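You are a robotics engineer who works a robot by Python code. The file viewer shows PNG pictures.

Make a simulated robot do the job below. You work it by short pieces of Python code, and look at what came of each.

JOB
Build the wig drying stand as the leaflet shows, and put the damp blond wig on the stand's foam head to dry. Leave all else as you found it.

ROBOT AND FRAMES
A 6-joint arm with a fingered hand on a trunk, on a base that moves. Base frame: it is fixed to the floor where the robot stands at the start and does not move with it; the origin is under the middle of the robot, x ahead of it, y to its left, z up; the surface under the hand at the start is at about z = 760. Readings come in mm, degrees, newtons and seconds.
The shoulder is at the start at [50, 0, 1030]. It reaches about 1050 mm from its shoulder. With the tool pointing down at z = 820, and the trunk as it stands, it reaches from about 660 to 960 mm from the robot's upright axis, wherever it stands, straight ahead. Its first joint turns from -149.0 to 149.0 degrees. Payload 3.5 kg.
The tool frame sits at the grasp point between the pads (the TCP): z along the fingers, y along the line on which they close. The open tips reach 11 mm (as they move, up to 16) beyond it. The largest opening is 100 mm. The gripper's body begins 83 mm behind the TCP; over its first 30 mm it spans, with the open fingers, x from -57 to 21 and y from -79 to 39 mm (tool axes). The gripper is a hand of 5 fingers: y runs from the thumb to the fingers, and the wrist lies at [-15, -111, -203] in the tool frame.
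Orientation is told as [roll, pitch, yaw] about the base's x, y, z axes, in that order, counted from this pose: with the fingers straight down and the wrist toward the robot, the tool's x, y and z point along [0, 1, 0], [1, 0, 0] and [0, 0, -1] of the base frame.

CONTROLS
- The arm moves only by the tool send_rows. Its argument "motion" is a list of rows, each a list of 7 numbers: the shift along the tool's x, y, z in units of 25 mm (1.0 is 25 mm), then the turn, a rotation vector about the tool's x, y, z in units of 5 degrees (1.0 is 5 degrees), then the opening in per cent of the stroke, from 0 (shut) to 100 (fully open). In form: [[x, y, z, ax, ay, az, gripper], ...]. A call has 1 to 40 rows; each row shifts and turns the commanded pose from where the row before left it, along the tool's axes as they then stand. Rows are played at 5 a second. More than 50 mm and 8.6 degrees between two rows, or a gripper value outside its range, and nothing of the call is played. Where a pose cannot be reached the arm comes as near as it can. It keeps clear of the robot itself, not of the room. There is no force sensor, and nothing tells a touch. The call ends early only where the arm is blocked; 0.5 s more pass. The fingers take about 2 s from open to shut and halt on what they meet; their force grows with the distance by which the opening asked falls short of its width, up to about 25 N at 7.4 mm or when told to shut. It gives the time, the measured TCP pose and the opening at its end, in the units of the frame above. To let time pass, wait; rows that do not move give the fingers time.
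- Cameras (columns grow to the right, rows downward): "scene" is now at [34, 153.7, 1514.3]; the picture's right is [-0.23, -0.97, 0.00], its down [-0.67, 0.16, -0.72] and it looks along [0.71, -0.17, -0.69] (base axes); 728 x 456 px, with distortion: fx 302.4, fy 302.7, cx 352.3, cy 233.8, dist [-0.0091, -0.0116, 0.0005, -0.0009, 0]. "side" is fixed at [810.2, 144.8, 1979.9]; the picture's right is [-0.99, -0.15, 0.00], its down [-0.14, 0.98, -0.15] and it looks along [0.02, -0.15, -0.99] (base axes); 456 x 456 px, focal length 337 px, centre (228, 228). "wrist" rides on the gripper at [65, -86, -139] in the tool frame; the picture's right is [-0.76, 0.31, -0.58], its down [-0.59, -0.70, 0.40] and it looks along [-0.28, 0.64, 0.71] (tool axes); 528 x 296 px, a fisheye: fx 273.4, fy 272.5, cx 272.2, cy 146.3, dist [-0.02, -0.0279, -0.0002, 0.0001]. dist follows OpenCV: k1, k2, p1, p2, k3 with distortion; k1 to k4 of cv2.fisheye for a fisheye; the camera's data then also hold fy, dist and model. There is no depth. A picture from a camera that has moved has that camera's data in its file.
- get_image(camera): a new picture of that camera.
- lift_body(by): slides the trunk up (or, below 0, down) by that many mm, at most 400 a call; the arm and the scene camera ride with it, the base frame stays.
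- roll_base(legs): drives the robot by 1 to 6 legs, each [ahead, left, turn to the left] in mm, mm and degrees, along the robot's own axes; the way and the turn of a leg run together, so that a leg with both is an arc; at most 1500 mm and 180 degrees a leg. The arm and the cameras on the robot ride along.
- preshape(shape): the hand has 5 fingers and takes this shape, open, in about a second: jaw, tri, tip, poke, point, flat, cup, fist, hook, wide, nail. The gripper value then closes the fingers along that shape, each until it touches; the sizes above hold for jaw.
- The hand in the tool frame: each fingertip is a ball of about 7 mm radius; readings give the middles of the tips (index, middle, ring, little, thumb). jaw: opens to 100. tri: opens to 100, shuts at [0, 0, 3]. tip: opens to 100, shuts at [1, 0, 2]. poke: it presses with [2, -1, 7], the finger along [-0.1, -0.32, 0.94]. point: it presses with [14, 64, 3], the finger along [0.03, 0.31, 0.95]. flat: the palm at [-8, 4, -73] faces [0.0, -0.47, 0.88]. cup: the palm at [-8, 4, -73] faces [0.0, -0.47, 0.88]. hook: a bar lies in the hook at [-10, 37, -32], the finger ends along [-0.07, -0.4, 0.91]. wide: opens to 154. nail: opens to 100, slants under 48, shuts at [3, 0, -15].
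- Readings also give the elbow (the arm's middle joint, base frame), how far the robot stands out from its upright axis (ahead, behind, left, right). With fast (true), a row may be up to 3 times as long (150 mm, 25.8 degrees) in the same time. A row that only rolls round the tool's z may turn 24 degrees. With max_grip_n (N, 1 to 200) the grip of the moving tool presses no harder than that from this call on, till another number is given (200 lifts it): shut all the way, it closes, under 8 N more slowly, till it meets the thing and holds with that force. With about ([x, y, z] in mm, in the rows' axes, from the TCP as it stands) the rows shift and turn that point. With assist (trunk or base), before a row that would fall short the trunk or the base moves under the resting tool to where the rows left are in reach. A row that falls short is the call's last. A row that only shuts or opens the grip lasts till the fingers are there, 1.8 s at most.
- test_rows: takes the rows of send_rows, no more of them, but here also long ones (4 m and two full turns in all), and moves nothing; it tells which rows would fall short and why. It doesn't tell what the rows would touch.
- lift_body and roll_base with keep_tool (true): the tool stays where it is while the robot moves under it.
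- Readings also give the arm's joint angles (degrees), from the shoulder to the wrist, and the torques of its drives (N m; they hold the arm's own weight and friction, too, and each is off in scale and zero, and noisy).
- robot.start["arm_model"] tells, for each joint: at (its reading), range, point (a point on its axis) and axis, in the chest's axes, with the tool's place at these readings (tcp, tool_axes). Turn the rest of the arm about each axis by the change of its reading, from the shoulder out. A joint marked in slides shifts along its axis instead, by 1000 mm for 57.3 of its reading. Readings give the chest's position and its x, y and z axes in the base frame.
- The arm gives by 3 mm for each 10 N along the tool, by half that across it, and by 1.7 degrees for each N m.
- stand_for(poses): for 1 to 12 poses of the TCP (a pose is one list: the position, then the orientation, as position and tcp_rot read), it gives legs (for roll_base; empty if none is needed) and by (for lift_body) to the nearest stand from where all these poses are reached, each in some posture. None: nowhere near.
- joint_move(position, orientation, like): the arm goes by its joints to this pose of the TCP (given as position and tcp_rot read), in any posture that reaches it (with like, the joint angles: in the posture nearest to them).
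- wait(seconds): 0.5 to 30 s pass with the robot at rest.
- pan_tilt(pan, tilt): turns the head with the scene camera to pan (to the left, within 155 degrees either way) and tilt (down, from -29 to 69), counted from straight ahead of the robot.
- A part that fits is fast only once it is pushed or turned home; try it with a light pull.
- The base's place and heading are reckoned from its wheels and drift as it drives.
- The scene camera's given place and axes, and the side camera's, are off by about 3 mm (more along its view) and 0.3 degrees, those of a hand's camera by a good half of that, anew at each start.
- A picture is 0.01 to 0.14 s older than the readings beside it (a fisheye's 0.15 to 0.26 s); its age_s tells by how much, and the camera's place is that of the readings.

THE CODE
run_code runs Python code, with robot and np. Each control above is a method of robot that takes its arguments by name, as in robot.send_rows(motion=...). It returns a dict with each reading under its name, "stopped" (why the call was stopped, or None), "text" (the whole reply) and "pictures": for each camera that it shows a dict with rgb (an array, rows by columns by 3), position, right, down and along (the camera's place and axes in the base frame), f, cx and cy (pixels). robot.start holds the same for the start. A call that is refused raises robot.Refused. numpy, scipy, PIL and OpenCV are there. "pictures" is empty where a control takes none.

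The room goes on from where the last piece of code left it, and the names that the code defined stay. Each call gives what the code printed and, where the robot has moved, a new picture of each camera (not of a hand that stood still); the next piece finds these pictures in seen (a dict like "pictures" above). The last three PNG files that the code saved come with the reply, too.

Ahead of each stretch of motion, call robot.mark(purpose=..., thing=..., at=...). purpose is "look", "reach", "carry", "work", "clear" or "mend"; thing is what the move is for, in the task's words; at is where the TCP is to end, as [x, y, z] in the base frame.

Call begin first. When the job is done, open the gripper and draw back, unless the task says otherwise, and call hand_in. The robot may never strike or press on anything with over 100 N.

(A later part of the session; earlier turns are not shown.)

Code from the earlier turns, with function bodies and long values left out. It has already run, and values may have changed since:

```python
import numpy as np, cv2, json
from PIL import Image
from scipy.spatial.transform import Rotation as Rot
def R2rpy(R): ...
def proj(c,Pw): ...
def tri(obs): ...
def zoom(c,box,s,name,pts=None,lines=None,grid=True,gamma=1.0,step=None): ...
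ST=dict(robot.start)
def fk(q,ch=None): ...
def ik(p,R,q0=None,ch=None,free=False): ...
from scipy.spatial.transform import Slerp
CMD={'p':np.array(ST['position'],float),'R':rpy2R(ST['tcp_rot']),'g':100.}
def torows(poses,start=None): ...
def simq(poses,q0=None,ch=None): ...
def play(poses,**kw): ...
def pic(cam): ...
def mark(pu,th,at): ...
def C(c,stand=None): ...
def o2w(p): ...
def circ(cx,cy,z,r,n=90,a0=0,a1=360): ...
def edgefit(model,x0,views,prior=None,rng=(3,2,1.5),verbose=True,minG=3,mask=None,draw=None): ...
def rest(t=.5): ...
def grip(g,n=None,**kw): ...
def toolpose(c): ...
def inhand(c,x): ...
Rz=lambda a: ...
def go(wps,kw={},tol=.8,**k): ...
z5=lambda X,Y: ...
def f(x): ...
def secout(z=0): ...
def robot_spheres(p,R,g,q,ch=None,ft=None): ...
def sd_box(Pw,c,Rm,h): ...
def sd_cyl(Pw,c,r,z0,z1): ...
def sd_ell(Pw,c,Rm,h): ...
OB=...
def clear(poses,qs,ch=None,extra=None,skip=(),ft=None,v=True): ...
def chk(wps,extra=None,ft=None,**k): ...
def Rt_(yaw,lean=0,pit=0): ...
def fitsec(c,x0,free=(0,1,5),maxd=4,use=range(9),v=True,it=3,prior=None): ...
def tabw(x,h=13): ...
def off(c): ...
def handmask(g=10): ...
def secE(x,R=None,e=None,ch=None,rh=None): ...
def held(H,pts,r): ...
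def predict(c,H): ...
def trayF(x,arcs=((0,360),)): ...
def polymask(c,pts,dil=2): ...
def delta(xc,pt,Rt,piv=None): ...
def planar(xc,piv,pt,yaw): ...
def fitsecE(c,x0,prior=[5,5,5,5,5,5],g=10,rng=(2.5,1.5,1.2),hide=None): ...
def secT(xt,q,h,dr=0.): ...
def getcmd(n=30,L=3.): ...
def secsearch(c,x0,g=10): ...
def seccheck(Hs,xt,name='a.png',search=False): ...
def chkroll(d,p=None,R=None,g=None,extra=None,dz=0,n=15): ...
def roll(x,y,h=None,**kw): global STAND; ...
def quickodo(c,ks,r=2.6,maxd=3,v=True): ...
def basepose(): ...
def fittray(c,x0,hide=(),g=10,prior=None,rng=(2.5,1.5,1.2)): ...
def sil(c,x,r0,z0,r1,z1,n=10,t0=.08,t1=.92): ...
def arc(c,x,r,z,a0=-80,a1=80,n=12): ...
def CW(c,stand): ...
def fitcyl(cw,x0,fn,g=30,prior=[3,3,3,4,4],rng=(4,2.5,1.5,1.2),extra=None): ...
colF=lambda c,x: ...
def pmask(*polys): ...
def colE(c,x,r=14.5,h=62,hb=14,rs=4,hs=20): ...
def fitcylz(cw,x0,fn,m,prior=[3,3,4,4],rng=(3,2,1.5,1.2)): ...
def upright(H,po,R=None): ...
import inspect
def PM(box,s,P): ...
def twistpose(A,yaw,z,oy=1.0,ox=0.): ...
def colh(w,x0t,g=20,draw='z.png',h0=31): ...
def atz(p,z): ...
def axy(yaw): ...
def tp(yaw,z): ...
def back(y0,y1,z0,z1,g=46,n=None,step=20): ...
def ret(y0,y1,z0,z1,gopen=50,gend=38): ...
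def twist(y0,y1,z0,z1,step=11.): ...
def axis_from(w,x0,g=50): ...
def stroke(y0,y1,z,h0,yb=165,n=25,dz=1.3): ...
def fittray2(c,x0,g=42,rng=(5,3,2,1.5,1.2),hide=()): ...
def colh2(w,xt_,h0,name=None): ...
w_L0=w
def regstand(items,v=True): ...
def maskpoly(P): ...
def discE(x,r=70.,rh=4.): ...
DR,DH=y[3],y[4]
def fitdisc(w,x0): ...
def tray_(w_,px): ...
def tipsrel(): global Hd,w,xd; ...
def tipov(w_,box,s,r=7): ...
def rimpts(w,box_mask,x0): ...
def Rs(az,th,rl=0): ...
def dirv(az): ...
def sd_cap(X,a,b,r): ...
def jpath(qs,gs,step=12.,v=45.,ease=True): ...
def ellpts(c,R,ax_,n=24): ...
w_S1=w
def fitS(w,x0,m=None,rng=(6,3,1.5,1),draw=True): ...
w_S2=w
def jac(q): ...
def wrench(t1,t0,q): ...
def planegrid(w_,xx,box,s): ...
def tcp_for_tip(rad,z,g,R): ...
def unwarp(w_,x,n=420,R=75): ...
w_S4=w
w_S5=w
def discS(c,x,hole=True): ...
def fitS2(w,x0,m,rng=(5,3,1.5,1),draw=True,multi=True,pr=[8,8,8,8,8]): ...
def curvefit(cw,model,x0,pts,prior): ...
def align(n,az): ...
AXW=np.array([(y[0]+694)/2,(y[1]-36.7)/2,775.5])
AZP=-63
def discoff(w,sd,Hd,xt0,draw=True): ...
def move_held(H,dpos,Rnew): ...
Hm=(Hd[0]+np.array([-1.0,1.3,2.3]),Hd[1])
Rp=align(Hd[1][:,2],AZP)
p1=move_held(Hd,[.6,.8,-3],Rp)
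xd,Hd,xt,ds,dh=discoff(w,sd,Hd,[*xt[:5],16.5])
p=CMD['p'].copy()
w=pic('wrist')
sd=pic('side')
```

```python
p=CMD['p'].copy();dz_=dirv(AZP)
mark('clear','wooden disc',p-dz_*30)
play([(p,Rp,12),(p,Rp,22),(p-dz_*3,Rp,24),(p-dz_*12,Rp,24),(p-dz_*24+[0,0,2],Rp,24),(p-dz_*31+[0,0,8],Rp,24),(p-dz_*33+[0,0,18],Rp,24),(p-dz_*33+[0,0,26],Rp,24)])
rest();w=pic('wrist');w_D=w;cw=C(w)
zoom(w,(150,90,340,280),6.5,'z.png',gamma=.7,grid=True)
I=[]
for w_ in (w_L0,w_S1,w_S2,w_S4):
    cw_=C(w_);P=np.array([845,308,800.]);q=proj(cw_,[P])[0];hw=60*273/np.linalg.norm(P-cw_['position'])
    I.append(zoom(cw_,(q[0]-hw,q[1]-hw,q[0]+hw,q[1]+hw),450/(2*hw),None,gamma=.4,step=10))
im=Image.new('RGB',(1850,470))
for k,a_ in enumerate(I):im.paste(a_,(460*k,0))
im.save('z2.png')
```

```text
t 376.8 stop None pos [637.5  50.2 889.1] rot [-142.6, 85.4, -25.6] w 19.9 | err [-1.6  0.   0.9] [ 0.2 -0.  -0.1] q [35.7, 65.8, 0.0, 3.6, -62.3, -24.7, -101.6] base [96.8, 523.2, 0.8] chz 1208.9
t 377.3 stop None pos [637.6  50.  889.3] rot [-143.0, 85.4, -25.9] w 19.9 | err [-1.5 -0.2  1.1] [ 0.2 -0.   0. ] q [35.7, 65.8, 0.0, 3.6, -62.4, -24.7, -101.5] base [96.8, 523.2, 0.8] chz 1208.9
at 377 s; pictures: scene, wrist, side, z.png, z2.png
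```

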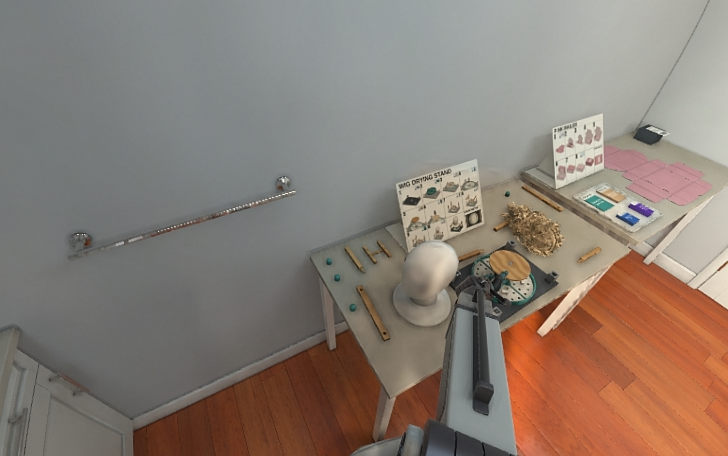

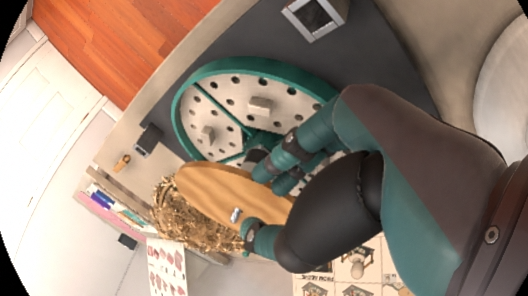

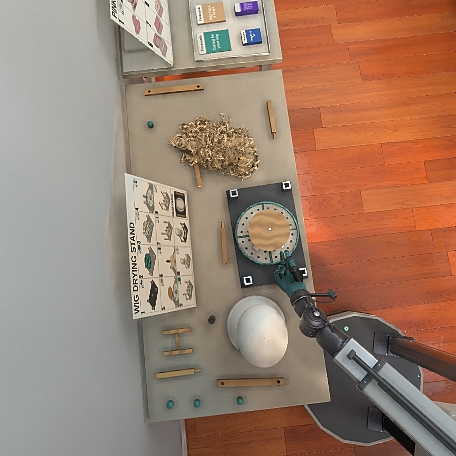

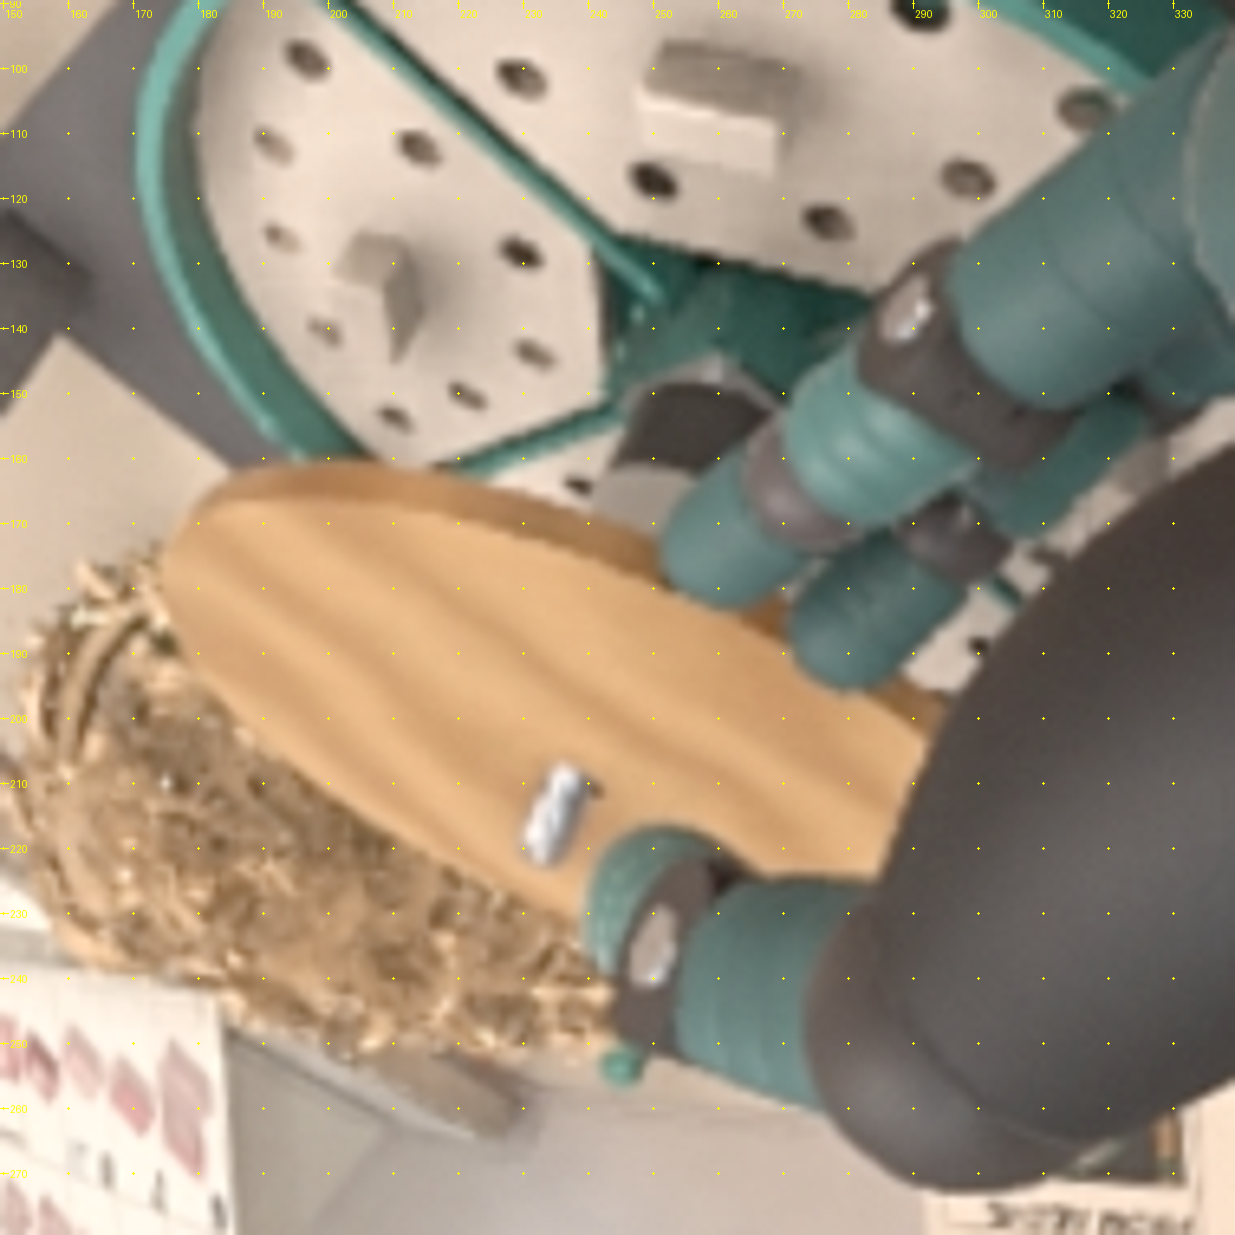

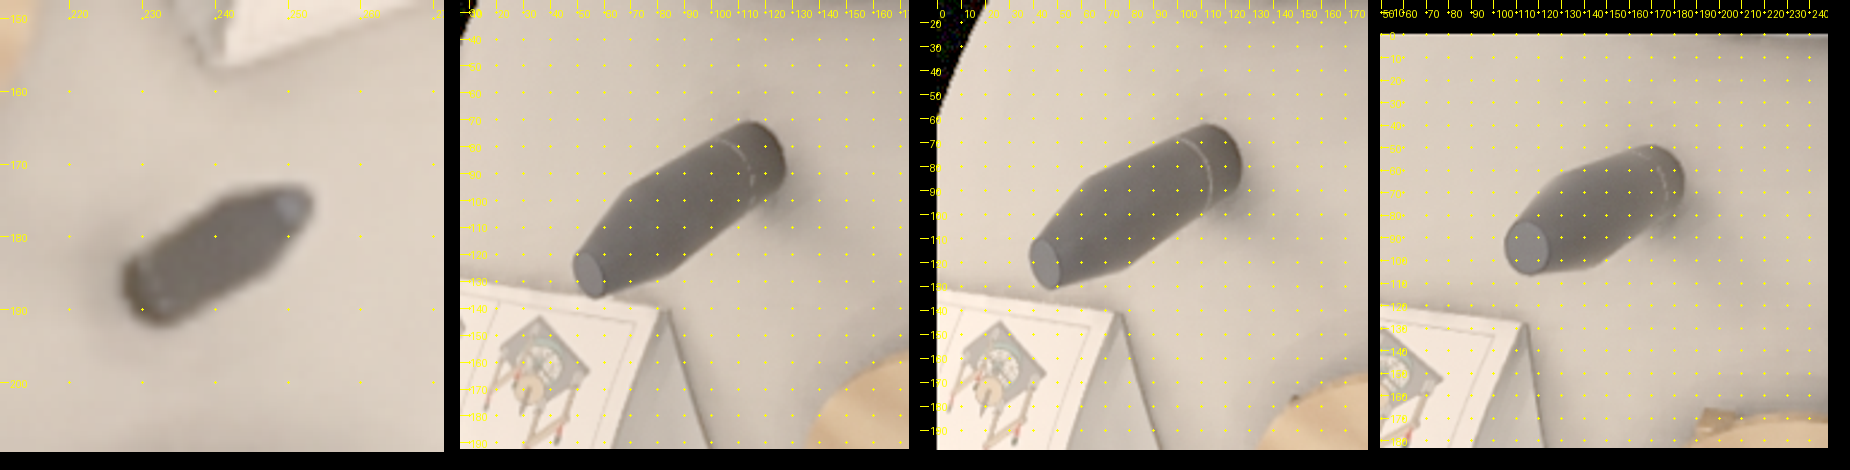

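```python
xt=fittray2(cw,[*xt[:5],17.4],g=20,hide=[circ(*xt[:2],xt[2]+89,DR+5,30)])
mD=handmask(22)
y=edgefit(lambda z:[discS(cw,[xt[0]+z[3],xt[1]+z[4],xt[2]+z[0],z[1],z[2],0],hole=False)],[92,0,0,0,0],[cw],prior=[4,2,2,.7,.7],rng=(3,1.5,1),mask=[mD])
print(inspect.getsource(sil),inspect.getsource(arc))
def spE(c,x,r=12.7,hb=17,h1=63,h2=88,r2=6.5):
    return [(s,0) for s in sil(c,x,r,1,r,h1,12)]+[(s,0) for s in sil(c,x,r,h1,r2,h2,8,.15,.85)]+[(arc(c,x,r,.3,-65,65),0),(arc(c,x,r2,h2,0,345,20),0)]
V=[C(w_) for w_ in (w_L0,w_S1,w_S2,w_S4,w_S5)]
tops=[(250.7,175.7),(54.5,127.5),(44.7,120.3),(114,94.5),(148.5,51.5)]
P=tri(V,tops) if True else None;print(P)
```

```text
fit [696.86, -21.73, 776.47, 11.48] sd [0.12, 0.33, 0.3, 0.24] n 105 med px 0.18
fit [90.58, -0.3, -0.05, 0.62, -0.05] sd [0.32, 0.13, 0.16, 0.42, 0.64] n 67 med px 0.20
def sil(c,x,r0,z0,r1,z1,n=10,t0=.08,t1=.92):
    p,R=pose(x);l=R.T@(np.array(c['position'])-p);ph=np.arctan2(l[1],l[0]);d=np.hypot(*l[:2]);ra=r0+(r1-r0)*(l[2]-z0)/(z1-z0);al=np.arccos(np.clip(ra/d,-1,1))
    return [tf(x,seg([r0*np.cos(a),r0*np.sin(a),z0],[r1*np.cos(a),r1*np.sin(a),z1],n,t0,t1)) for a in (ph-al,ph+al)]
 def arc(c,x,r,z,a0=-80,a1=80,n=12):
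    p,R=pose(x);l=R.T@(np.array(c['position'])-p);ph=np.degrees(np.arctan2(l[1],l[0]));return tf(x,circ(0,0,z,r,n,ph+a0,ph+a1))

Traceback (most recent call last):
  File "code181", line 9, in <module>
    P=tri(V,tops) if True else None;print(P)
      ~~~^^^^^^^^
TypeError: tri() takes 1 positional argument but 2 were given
at 377 s; pictures: none, as the robot has not moved
```

```python
P=tri(list(zip(V,tops)));print(P)
P=np.array(P[0]) if isinstance(P,tuple) else P
def mdl(z):
    out=[]
    for k,v_ in enumerate(V):
        dx=z[7+2*(k-1):9+2*(k-1)] if k>0 else np.zeros(2)
        out.append(spE(v_,[z[0]+dx[0],z[1]+dx[1],z[2],0,0,0],z[3],17,z[4],z[5],z[6]))
    return out
y=edgefit(mdl,[P[0],P[1],761.5,12.7,P[2]-761.5-24,P[2]-761.5,6.5]+[0]*8,V,prior=[4,4,1,2,5,5,2]+[2]*8,rng=(6,4,2,1.5))
SPP=(y[3],17,y[4],y[5],y[6]);spF=lambda c,x:spE(c,x,*SPP);SPK=np.array(y[:3])
I=[]
for v_,E in zip(V[:4],mdl(y)):
    q=proj(v_,[SPK+[0,0,45]])[0];hw=60*273/np.linalg.norm(SPK+[0,0,45]-v_['position'])
    I.append(zoom(v_,(q[0]-hw,q[1]-hw,q[0]+hw,q[1]+hw),450/(2*hw),None,gamma=.4,grid=False,lines=[e[0] for e in E]))
im=Image.new('RGB',(1850,470))
for k,a_ in enumerate(I):im.paste(a_,(460*k,0))
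im.save('z2.png')
```

```text
(array([839.7, 306.6, 837.2]), array([3.7, 0.5, 1.3, 1.6, 1.4]))
fit [840.08, 310.75, 764.36, 12.02, 50.71, 73.93, 5.7, -0.05, -4.36, -0.98, -4.98, 0.59, -5.07, -1.72, -5.18] sd [0.23, 0.53, 0.99, 0.07, 0.39, 0.44, 0.04, 0.34, 0.22, 0.28, 0.21, 0.15, 0.26, 0.13, 0.31] n 346 med px 0.12
at 377 s; pictures: z2.png
```

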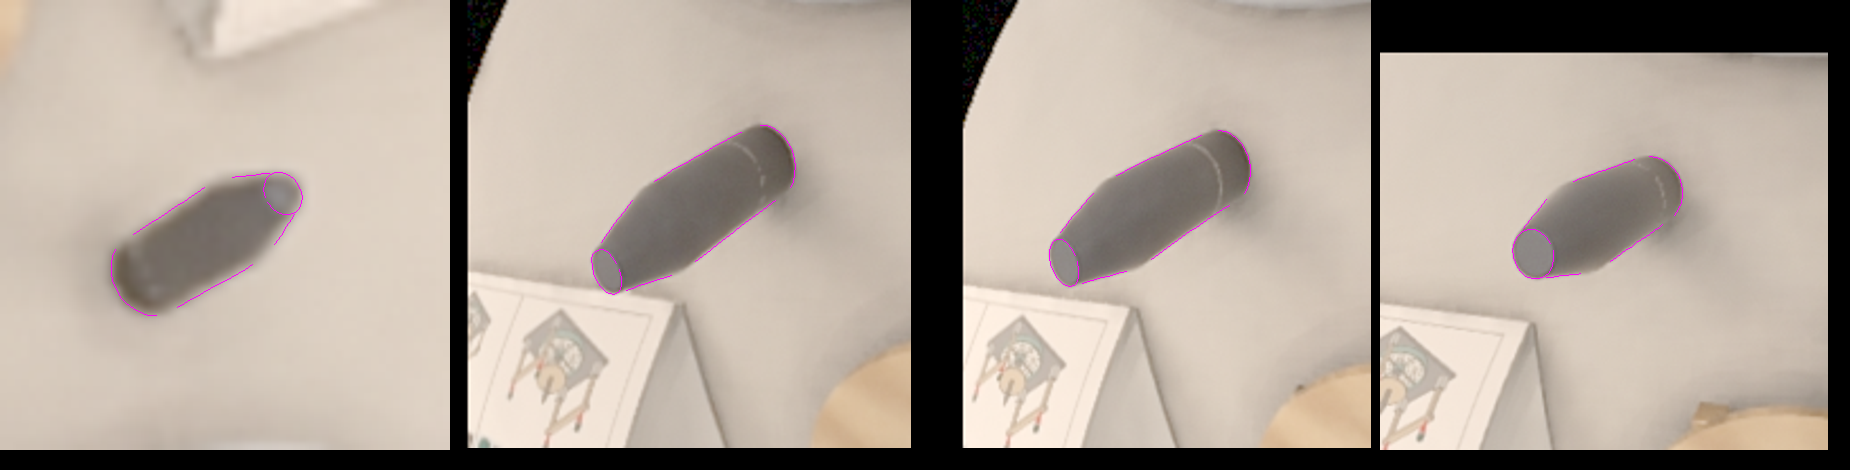

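```python
SPP=(12.15,17,51.5,75.2,5.75);SPK=np.array([840.,310.,761.7])
OB['disc']=lambda X:sd_cyl(X,AXW,70,860,867)
OB['trestle']=lambda X:sd_box(X,np.array([950,381,768.]),Rz(12),np.array([56,40,7.5]))
OB['spike']=lambda X:sd_cyl(X,o2w(SPK),12,761,837)
for yaw in (-60,-70,-80,-90,-100,-110):
    R=Rt_(yaw);p=atz(SPK,803);q,e=ik(p,R,q0=[10,72,0,12,-30,-60,80]);b=clear([(p,R,50)],[q],v=False);print(yaw,q,round(e,1),{k:v for k,v in b.items() if v[0]<50 and k not in('spike','table')})
```

```text
-60 [ 12.1  72.4   0.   10.9 -35.3 -51.7  66. ] 0.0 {'leaflet': (46, 0, 12), 'head': (-4, 0, 21)}
-70 [ 10.9  72.7   0.   11.7 -37.8 -58.3  76.2] 0.0 {'head': (7, 0, 21)}
-80 [ 10.   73.1   0.   12.6 -38.9 -65.1  85.2] 0.0 {'head': (15, 0, 23)}
-90 [  9.4  73.5   0.   13.6 -38.9 -71.8  93.5] 0.0 {'head': (16, 0, 23)}
-100 [  9.1  74.    0.   14.7 -38.  -78.3 101.2] 0.0 {'head': (18, 0, 23)}
-110 [  9.1  74.4   0.   15.7 -36.4 -84.5 108.7] 0.0 {'head': (20, 0, 23), 'trestle': (48, 0, 11)}
at 377 s; pictures: none, as the robot has not moved
```

```python
YS=-95;Rq=Rt_(YS);pH=atz(SPK,862)
q0=np.array(ST['joint angles'])
q1=ik(CMD['p']+[0,-10,110],Rs(-60,18),q0=q0)[0]
qH=ik(pH,Rq,q0=[10,72,0,12,-30,-60,90])[0]
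q3=ik(pH+[-15,-15,130],Rt_(-80),q0=qH)[0]
q2=np.array([24,90,0,6,-30,-55,-10.]);print(q1,q2,fk(q2)[0],q3,qH)
ps,qs=jpath([q0,q1,q2,q3,qH],[24,30,45,50,50],step=11,v=48);ps[-1]=(pH,Rq,50);print(len(ps));clear(ps,qs)
t=robot.test_rows(motion=torows(ps));print(t['text'][:100]);print(np.array([p[0] for p in ps]).round(0)[::2].tolist())
```

```text
[  39.2   85.6    0.     3.8  -15.4  -53.5 -152.7] [ 24.  90.   0.   6. -30. -55. -10.] [ 738.8  165.  1024.2] [ 11.5  88.8   0.   10.2 -35.5 -76.8  74. ] [  9.2  78.3   0.   13.3 -37.9 -78.7  94.5]
30
clear {'head': (23, 22, 11), 'spike': (23, 29, 12), 'sockets': (43, 0, 0), 'disc': (15, 0, 12)}
every row is in reach
fingertips at the last pose, as now bent (base frame): [[846.0, 291.0, 859.0],
[[633.0, 39.0, 903.0], [624.0, 25.0, 954.0], [637.0, 40.0, 993.0], [643.0, 39.0, 1009.0], [648.0, 43.0, 1021.0], [656.0, 55.0, 1029.0], [669.0, 77.0, 1031.0], [688.0, 106.0, 1030.0], [714.0, 138.0, 1027.0], [743.0, 170.0, 1024.0], [766.0, 208.0, 1016.0], [785.0, 248.0, 1005.0], [805.0, 281.0, 997.0], [833.0, 298.0, 983.0], [841.0, 308.0, 890.0]]
at 377 s; pictures: scene, wrist, side
```

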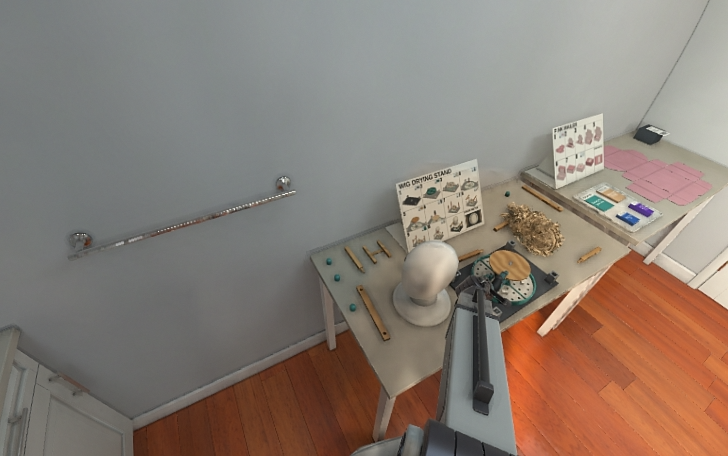

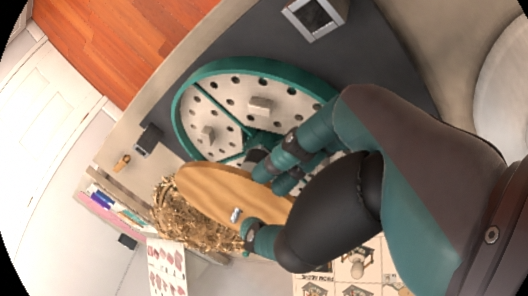

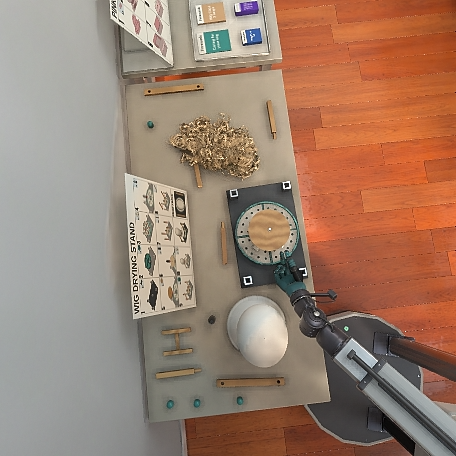

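```python
import inspect
s=pic('scene');d=pic('side');w=pic('wrist')
from PIL import Image
Image.fromarray(s['rgb']).resize((1456,912),Image.LANCZOS).save('a.png')
Image.fromarray(d['rgb']).resize((1140,1140),Image.LANCZOS).save('b.png')
Image.fromarray(w['rgb']).resize((1056,592),Image.LANCZOS).save('c.png')
print(SPK,SPP,len(ps))
```

```text
[840.  310.  761.7] (12.15, 17, 51.5, 75.2, 5.75) 30
at 377 s; pictures: a.png, b.png, c.png
```

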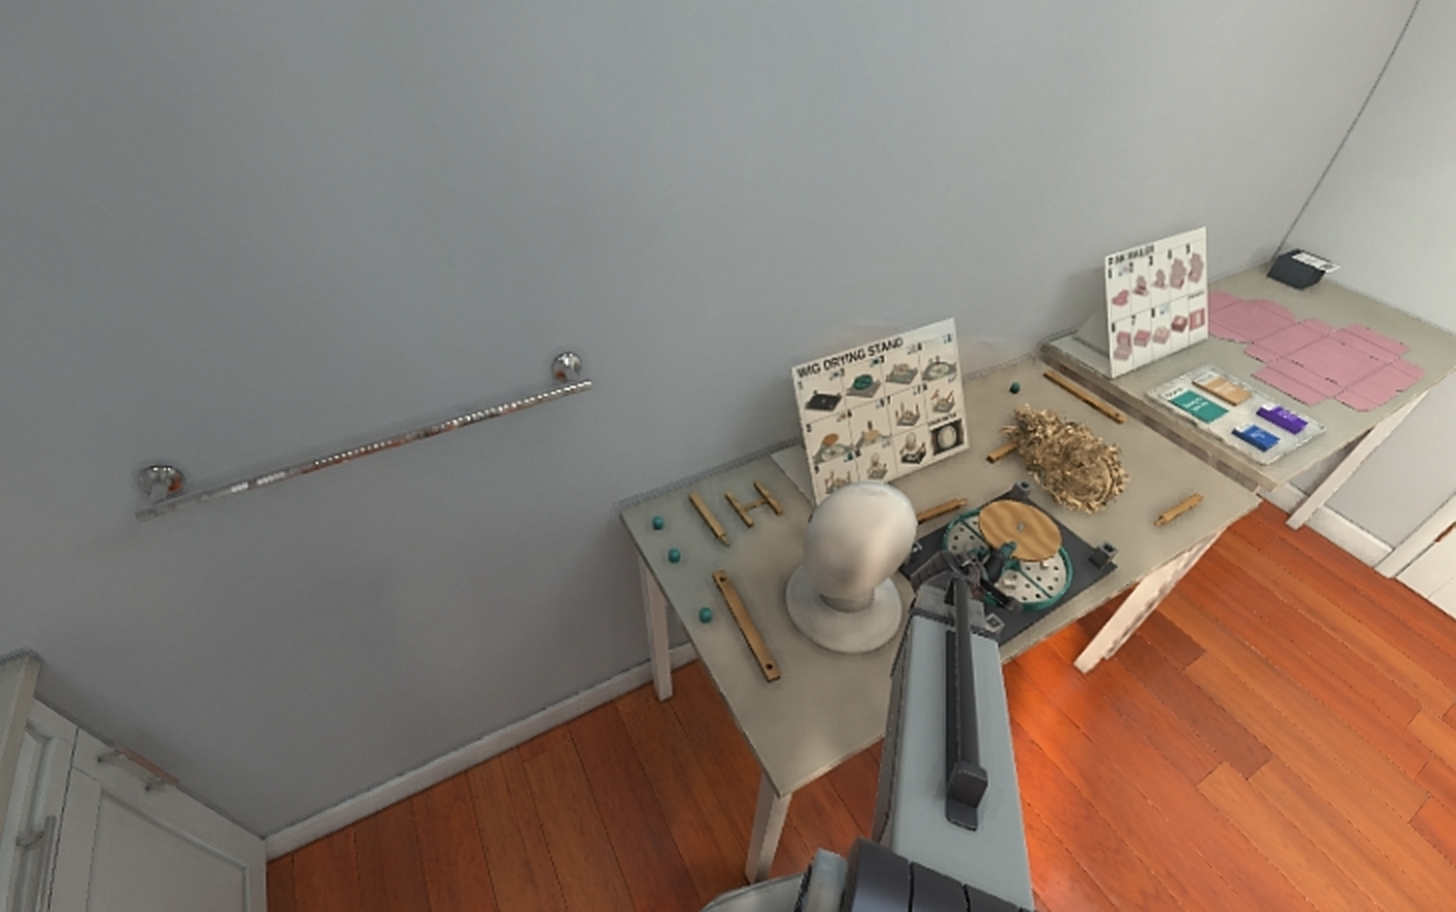

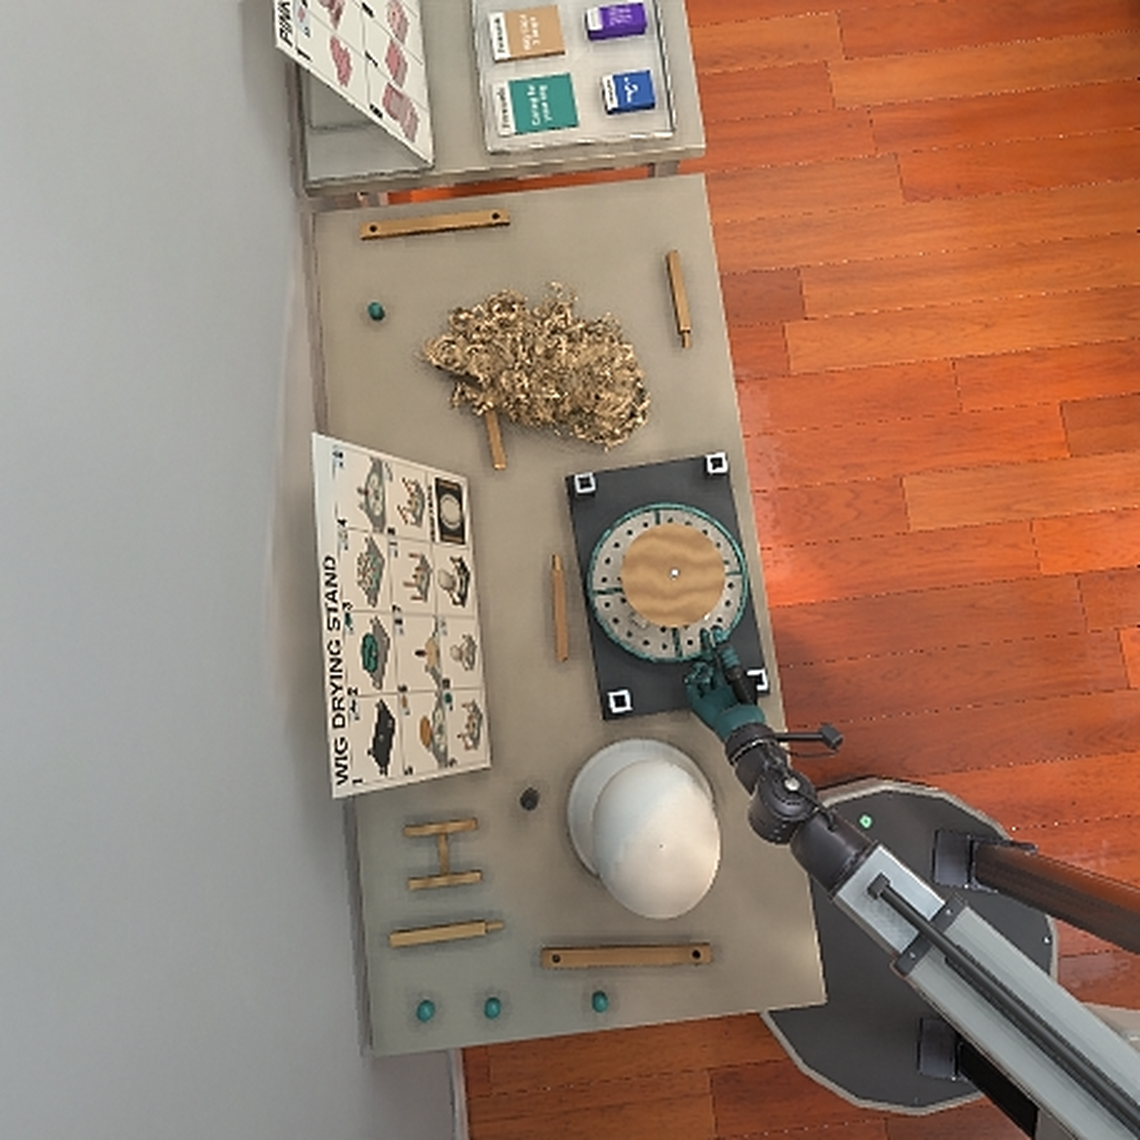

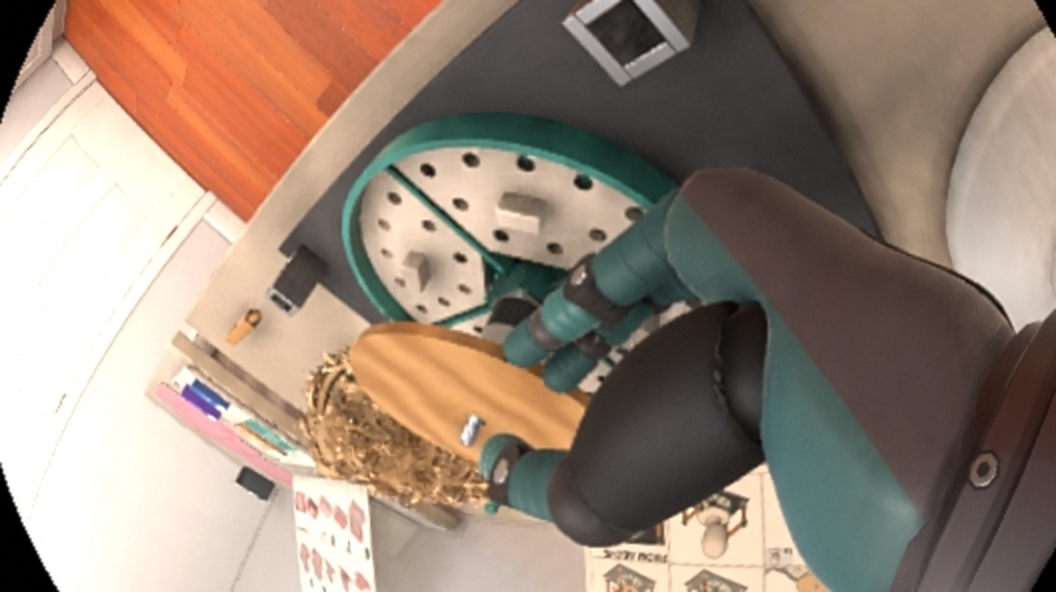

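```python
qs,e=simq(ps)
for (p,R,g),q in zip(ps,qs): print(p.round(0),R2rpy(R).round(0),round(g),q.round(0))
b=clear(ps,qs)
```

```text
[633.  39. 903.] [-163.   88.  -48.] 25 [  36.   68.    0.    4.  -56.  -28. -109.]
[626.  27. 928.] [ 45.  87. 159.] 26 [  37.   73.    0.    4.  -46.  -35. -122.]
[624.  25. 954.] [ 19.  81. 133.] 27 [  38.   78.    0.    4.  -33.  -43. -135.]
[630.  32. 976.] [  7.  75. 124.] 28 [  39.   82.    0.    4.  -22.  -49. -146.]
[637.  40. 993.] [  1.  72. 121.] 29 [  39.   85.    0.    4.  -16.  -53. -152.]
[ 640.   39. 1002.] [ -1.  72. 119.] 31 [  39.   86.    0.    4.  -15.  -54. -152.]
[ 643.   39. 1009.] [ -7.  73. 111.] 32 [  39.   87.    0.    4.  -16.  -54. -149.]
[ 645.   40. 1016.] [-17.  72.  97.] 33 [  38.   87.    0.    4.  -16.  -54. -143.]
[ 648.   43. 1021.] [-29.  71.  80.] 34 [  37.   88.    0.    4.  -17.  -54. -135.]
[ 652.   48. 1026.] [-41.  67.  62.] 35 [  36.   88.    0.    4.  -18.  -54. -125.]
[ 656.   55. 1029.] [-49.  62.  47.] 36 [  35.   89.    0.    4.  -20.  -54. -113.]
[ 662.   65. 1031.] [-53.  55.  34.] 37 [  34.   89.    0.    5.  -21.  -54. -100.]
[ 669.   77. 1031.] [-54.  47.  24.] 39 [ 33.  89.   0.   5. -23. -54. -87.]
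[ 678.   90. 1031.] [-54.  39.  15.] 40 [ 31.  89.   0.   5. -24. -54. -72.]
[ 688.  106. 1030.] [-51.  31.   8.] 41 [ 29.  90.   0.   5. -26. -54. -58.]
[ 701.  122. 1028.] [-48.  23.   0.] 42 [ 28.  90.   0.   5. -27. -55. -44.]
[ 714.  138. 1027.] [-44.  16.  -7.] 43 [ 26.  90.   0.   6. -28. -55. -30.]
[ 729.  154. 1025.] [-39.  10. -13.] 44 [ 25.  90.   0.   6. -29. -55. -18.]
[ 743.  170. 1024.] [-34.   5. -19.] 45 [ 24.  90.   0.   6. -30. -55.  -7.]
[ 756.  188. 1020.] [-28.   1. -26.] 46 [ 22.  90.   0.   6. -31. -57.   5.]
[ 766.  208. 1016.] [-23.  -0. -34.] 46 [ 20.  90.   0.   7. -32. -59.  16.]
[ 776.  228. 1010.] [-17.  -1. -43.] 47 [ 18.  90.   0.   7. -32. -63.  28.]
[ 785.  248. 1005.] [-13.  -1. -52.] 48 [ 17.  90.   0.   8. -33. -67.  39.]
[ 794.  266. 1001.] [ -9.  -0. -61.] 48 [ 15.  89.   0.   8. -34. -71.  50.]
[805. 281. 997.] [ -5.   0. -69.] 49 [ 13.  89.   0.   9. -34. -74.  61.]
[818. 292. 993.] [ -2.   0. -77.] 50 [ 12.  89.   0.  10. -35. -76.  70.]
[833. 298. 983.] [  1.   0. -83.] 50 [ 11.  88.   0.  11. -36. -77.  78.]
[840. 304. 939.] [  2.   0. -89.] 50 [ 10.  84.   0.  12. -37. -78.  86.]
[841. 308. 890.] [  1.   0. -93.] 50 [ 10.  81.   0.  13. -37. -79.  92.]
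[840. 310. 862.] [  0.   0. -95.] 50 [  9.  78.   0.  13. -38. -79.  94.]
clear {'head': (23, 22, 11), 'spike': (23, 29, 12), 'sockets': (43, 0, 0), 'disc': (15, 0, 12)}
at 377 s; pictures: none, as the robot has not moved
```

```python
bump=np.interp(np.arange(30),[0,12,20,24,27,29],[0,0,16,16,4,0])
ps2=[(p+[0,0,b],R,g) for (p,R,g),b in zip(ps,bump)]
qs,e=simq(ps2);print(e.max());clear(ps2,qs)
t=robot.test_rows(motion=torows(ps2));print(t['text'][:200])
mark('reach','black spike',[840,310,803])
r=play(ps2,fast=True)
rest();w=pic('wrist');d=pic('side')
zoom(C(w),(100,40,428,296),3.5,'a.png',lines=[e[0] for e in spF(C(w),[*SPK,0,0,0])],grid=False)
```

```text
3.796183022338564e-11
clear {'head': (24, 29, 3), 'spike': (23, 29, 12), 'sockets': (43, 0, 0), 'disc': (15, 0, 12)}
every row is in reach
fingertips at the last pose, as now bent (base frame): [[846.0, 291.0, 859.0], [830.0, 292.0, 859.0], [817.0, 328.0, 904.0], [808.0, 329.0, 912.0], [841.0, 330.0, 860.0]]
t 383.8 stop None pos [838.1 309.  859.9] rot [0.3, -0.3, -95.0] w 49.2 | err [-1.9 -1.  -2.1] [-0.3 -0.3  0. ] q [9.4, 78.1, 0.0, 13.2, -38.0, -78.3, 94.8] base [96.8, 523.2, 0.8] chz 1208.6
t 384.3 stop None pos [838.7 309.8 861.1] rot [0.3, -0.3, -95.0] w 49.2 | err [-1.3 -0.2 -0.9] [-0.3 -0.3  0. ] q [9.4, 78.1, 0.0, 13.2, -38.0, -78.3, 94.7] base [96.8, 523.2, 0.8] chz 1208.5
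at 384 s; pictures: scene, wrist, side, a.png
```

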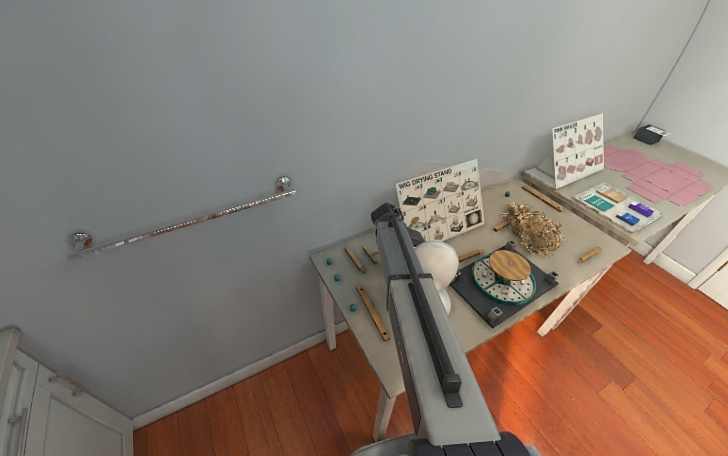

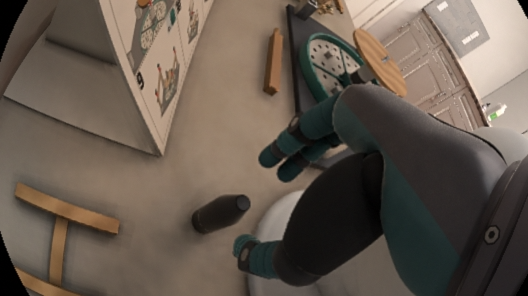

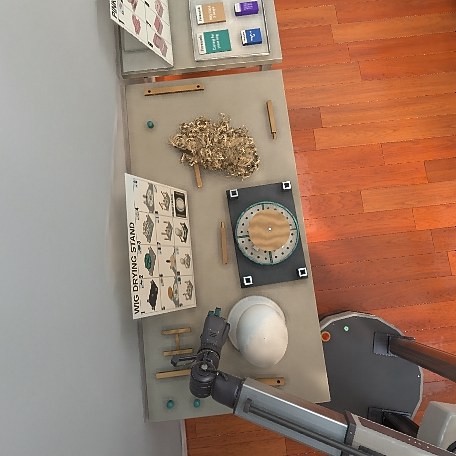

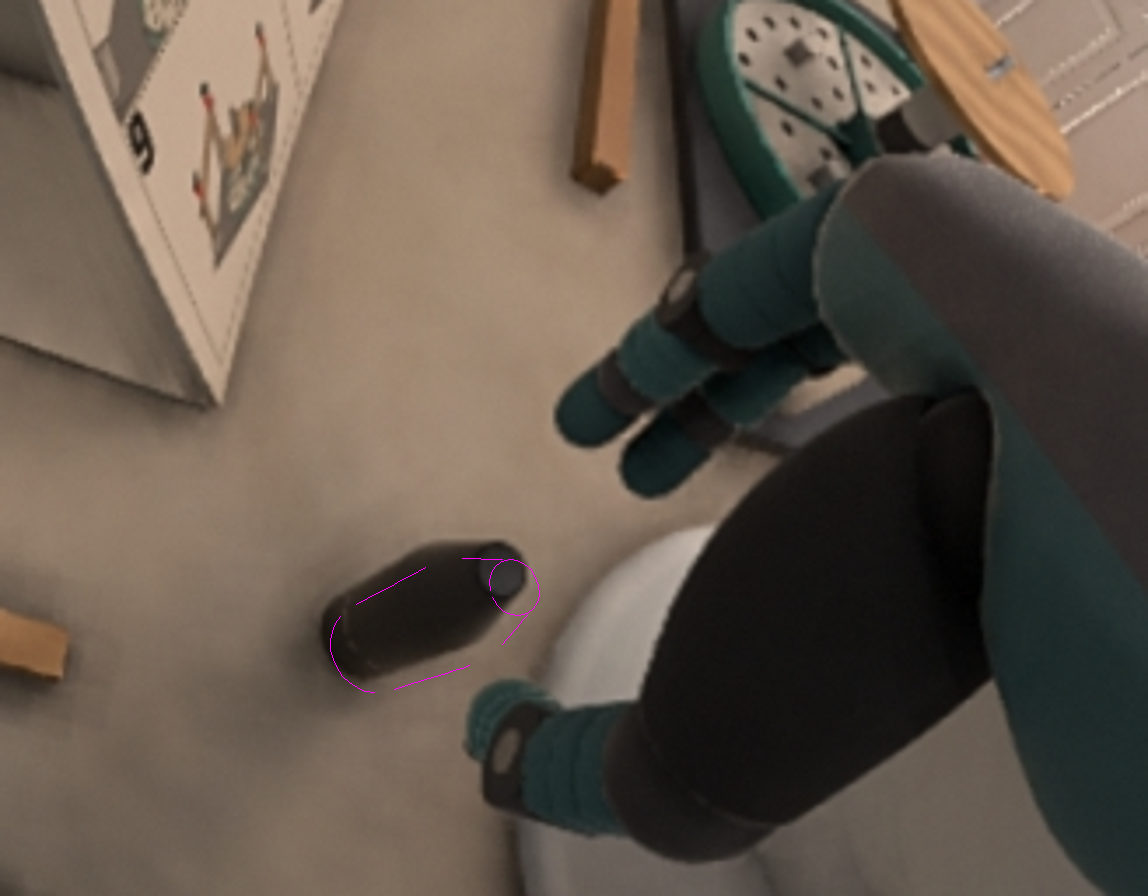

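```python
cw=C(w)
x=edgefit(lambda y:[spF(cw,[y[0],y[1],y[2],0,0,0])],[SPK[0]+4,SPK[1]-1,SPK[2]],[cw],prior=[8,8,.7],rng=(7,5,3,2,1.5))
print(x, toolpose(w)[0], ST['position'])
y=edgefit(lambda y:[spE(cw,[y[0],y[1],761.7,0,0,0],y[2],17,y[3],y[4],y[5])],[x[0],x[1],12.15,51.5,75.2,5.75],[cw],prior=[8,8,2,5,5,2],rng=(3,2,1.5))
zoom(cw,(180,170,280,250),10,'a.png',lines=[e[0] for e in spE(cw,[y[0],y[1],761.7,0,0,0],y[2],17,y[3],y[4],y[5])],grid=False,gamma=.5)
zoom(cw,(180,170,280,250),10,'b.png',grid=False,gamma=.45)
print(ST['fingertips'])
```

```text
fit [843.9, 307.81, 761.77] sd [0.14, 0.18, 0.37] n 70 med px 0.14
[843.9 307.8 761.8] [838.7 309.7 859.1] [838.7, 309.8, 861.1]
fit [844.06, 308.01, 12.06, 51.62, 76.15, 5.53] sd [0.11, 0.13, 0.07, 0.63, 0.28, 0.07] n 70 med px 0.10
[[10.0, 31.4, 3.8], [-8.8, 32.4, 3.8], [-23.5, -15.9, -41.7], [-33.0, -15.5, -49.1], [-0.2, -32.1, 2.4]]
at 384 s; pictures: a.png, b.png
```

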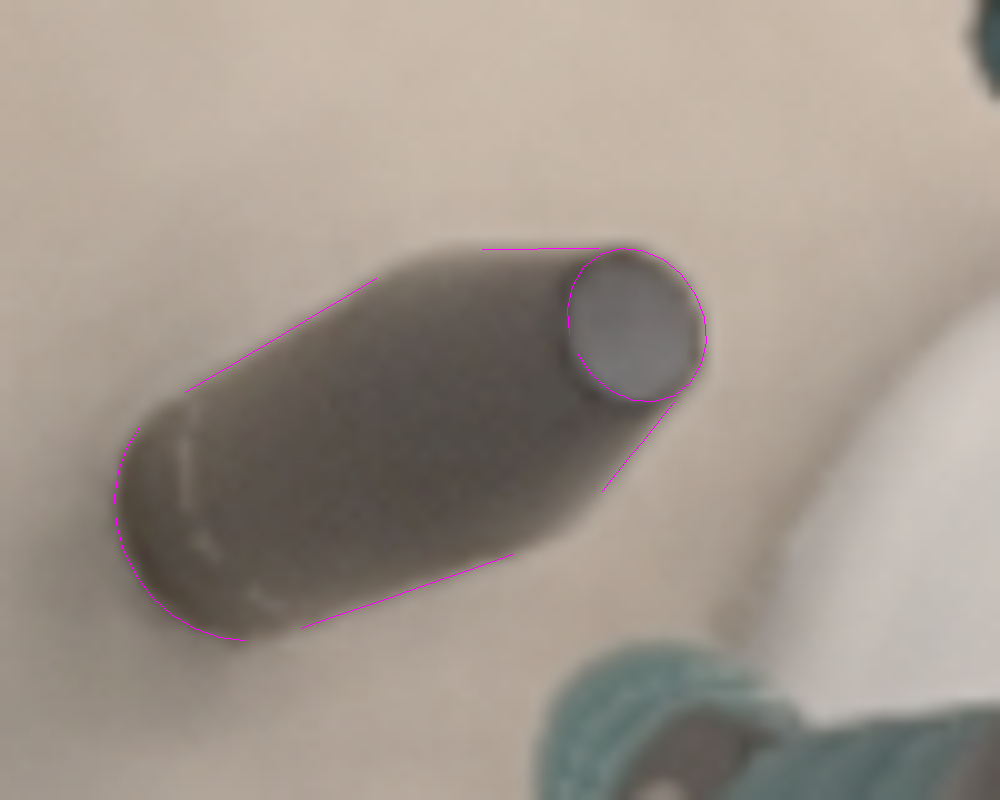

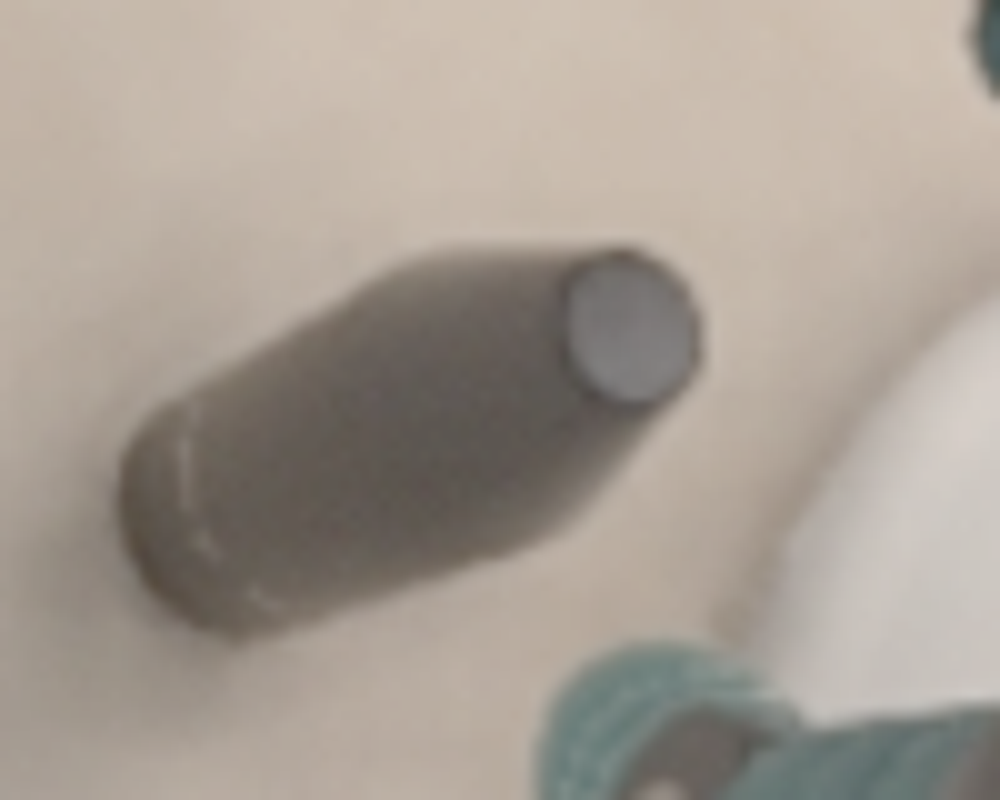

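```python
Rq=CMD['R'].copy()
SPK=np.array([843.6,308.3,761.7])
pg=np.array([SPK[0],SPK[1],804])+Rq@np.array([-.5,-1.5,0])+[1.0,.3,0]
b=chk([(atz(pg,845),Rq,50),(pg,Rq,42)],v=18)
r=go([(atz(pg,845),Rq,50),(pg,Rq,42)],v=18)
grip(0,18)
rest();w=pic('wrist');cw=C(w)
x=fitcyl(cw,[*SPK,0,0],spF,g=24,prior=[3,3,.8,5,5]);print(x);H=inhand(cw,x);print(H[0],Rot.from_matrix(H[1]@np.diag([1,-1,-1])).as_euler('zyx',degrees=True),H[1][:,2])
zoom(cw,(180,80,380,260),5,'a.png',lines=[e[0] for e in spF(cw,x)],grid=False,gamma=.5)
```

```text
5 rows; max ik err 0.0 qmin [  9.2  74.    0.   13.4 -38.5 -78.3  94.8] qmax [  9.2  77.8   0.   14.3 -37.9 -75.3  97.3] max step [0.2 1.3 0.  0.3 0.2 1.  0.8] end [  9.2  74.    0.   14.3 -38.5 -75.3  97.3]
clear {'table': (32, 4, 11), 'head': (18, 4, 23), 'spike': (7, 4, 12)}
t 385.7 stop None pos [844.8 310.1 805.1] rot [0.3, -0.3, -95.0] w 41.2 | err [ 0.6 -0.   1.1] [-0.3 -0.3  0. ] q [9.3, 74.0, 0.0, 14.3, -38.6, -75.1, 97.5] base [96.8, 523.2, 0.8] chz 1208.5
t 387.4 stop None pos [844.8 310.1 804.9] rot [0.3, -0.3, -95.0] w 17.3 | err [ 0.6 -0.   0.9] [-0.3 -0.3  0. ] q [9.3, 74.0, 0.0, 14.3, -38.6, -75.1, 97.4] base [96.8, 523.2, 0.8] chz 1208.5
tips [[7.5, 12.2, 2.7], [-9.5, 15.3, 4.7], [-22.8, -17.6, -46.1], [-30.6, -17.5, -54.7], [1.1, -16.7, 2.4]]
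t 387.9 stop None pos [844.8 310.1 805. ] rot [0.3, -0.3, -95.0] w 15.7 | err [ 0.6 -0.   1. ] [-0.3 -0.3  0. ] q [9.3, 74.0, 0.0, 14.3, -38.6, -75.1, 97.4] base [96.8, 523.2, 0.8] chz 1208.5
fit [844.14, 313.51, 761.72, 0.24, -1.44] sd [0.34, 0.42, 0.77, 2.77, 2.19] n 21 med px 0.06
[844.1 313.5 761.7   0.2  -1.4   0. ]
[-0.5 -4.8 40.1] [-5.   1.3  0.4] [-0.  0. -1.]
at 388 s; pictures: scene, wrist, side, a.png
```

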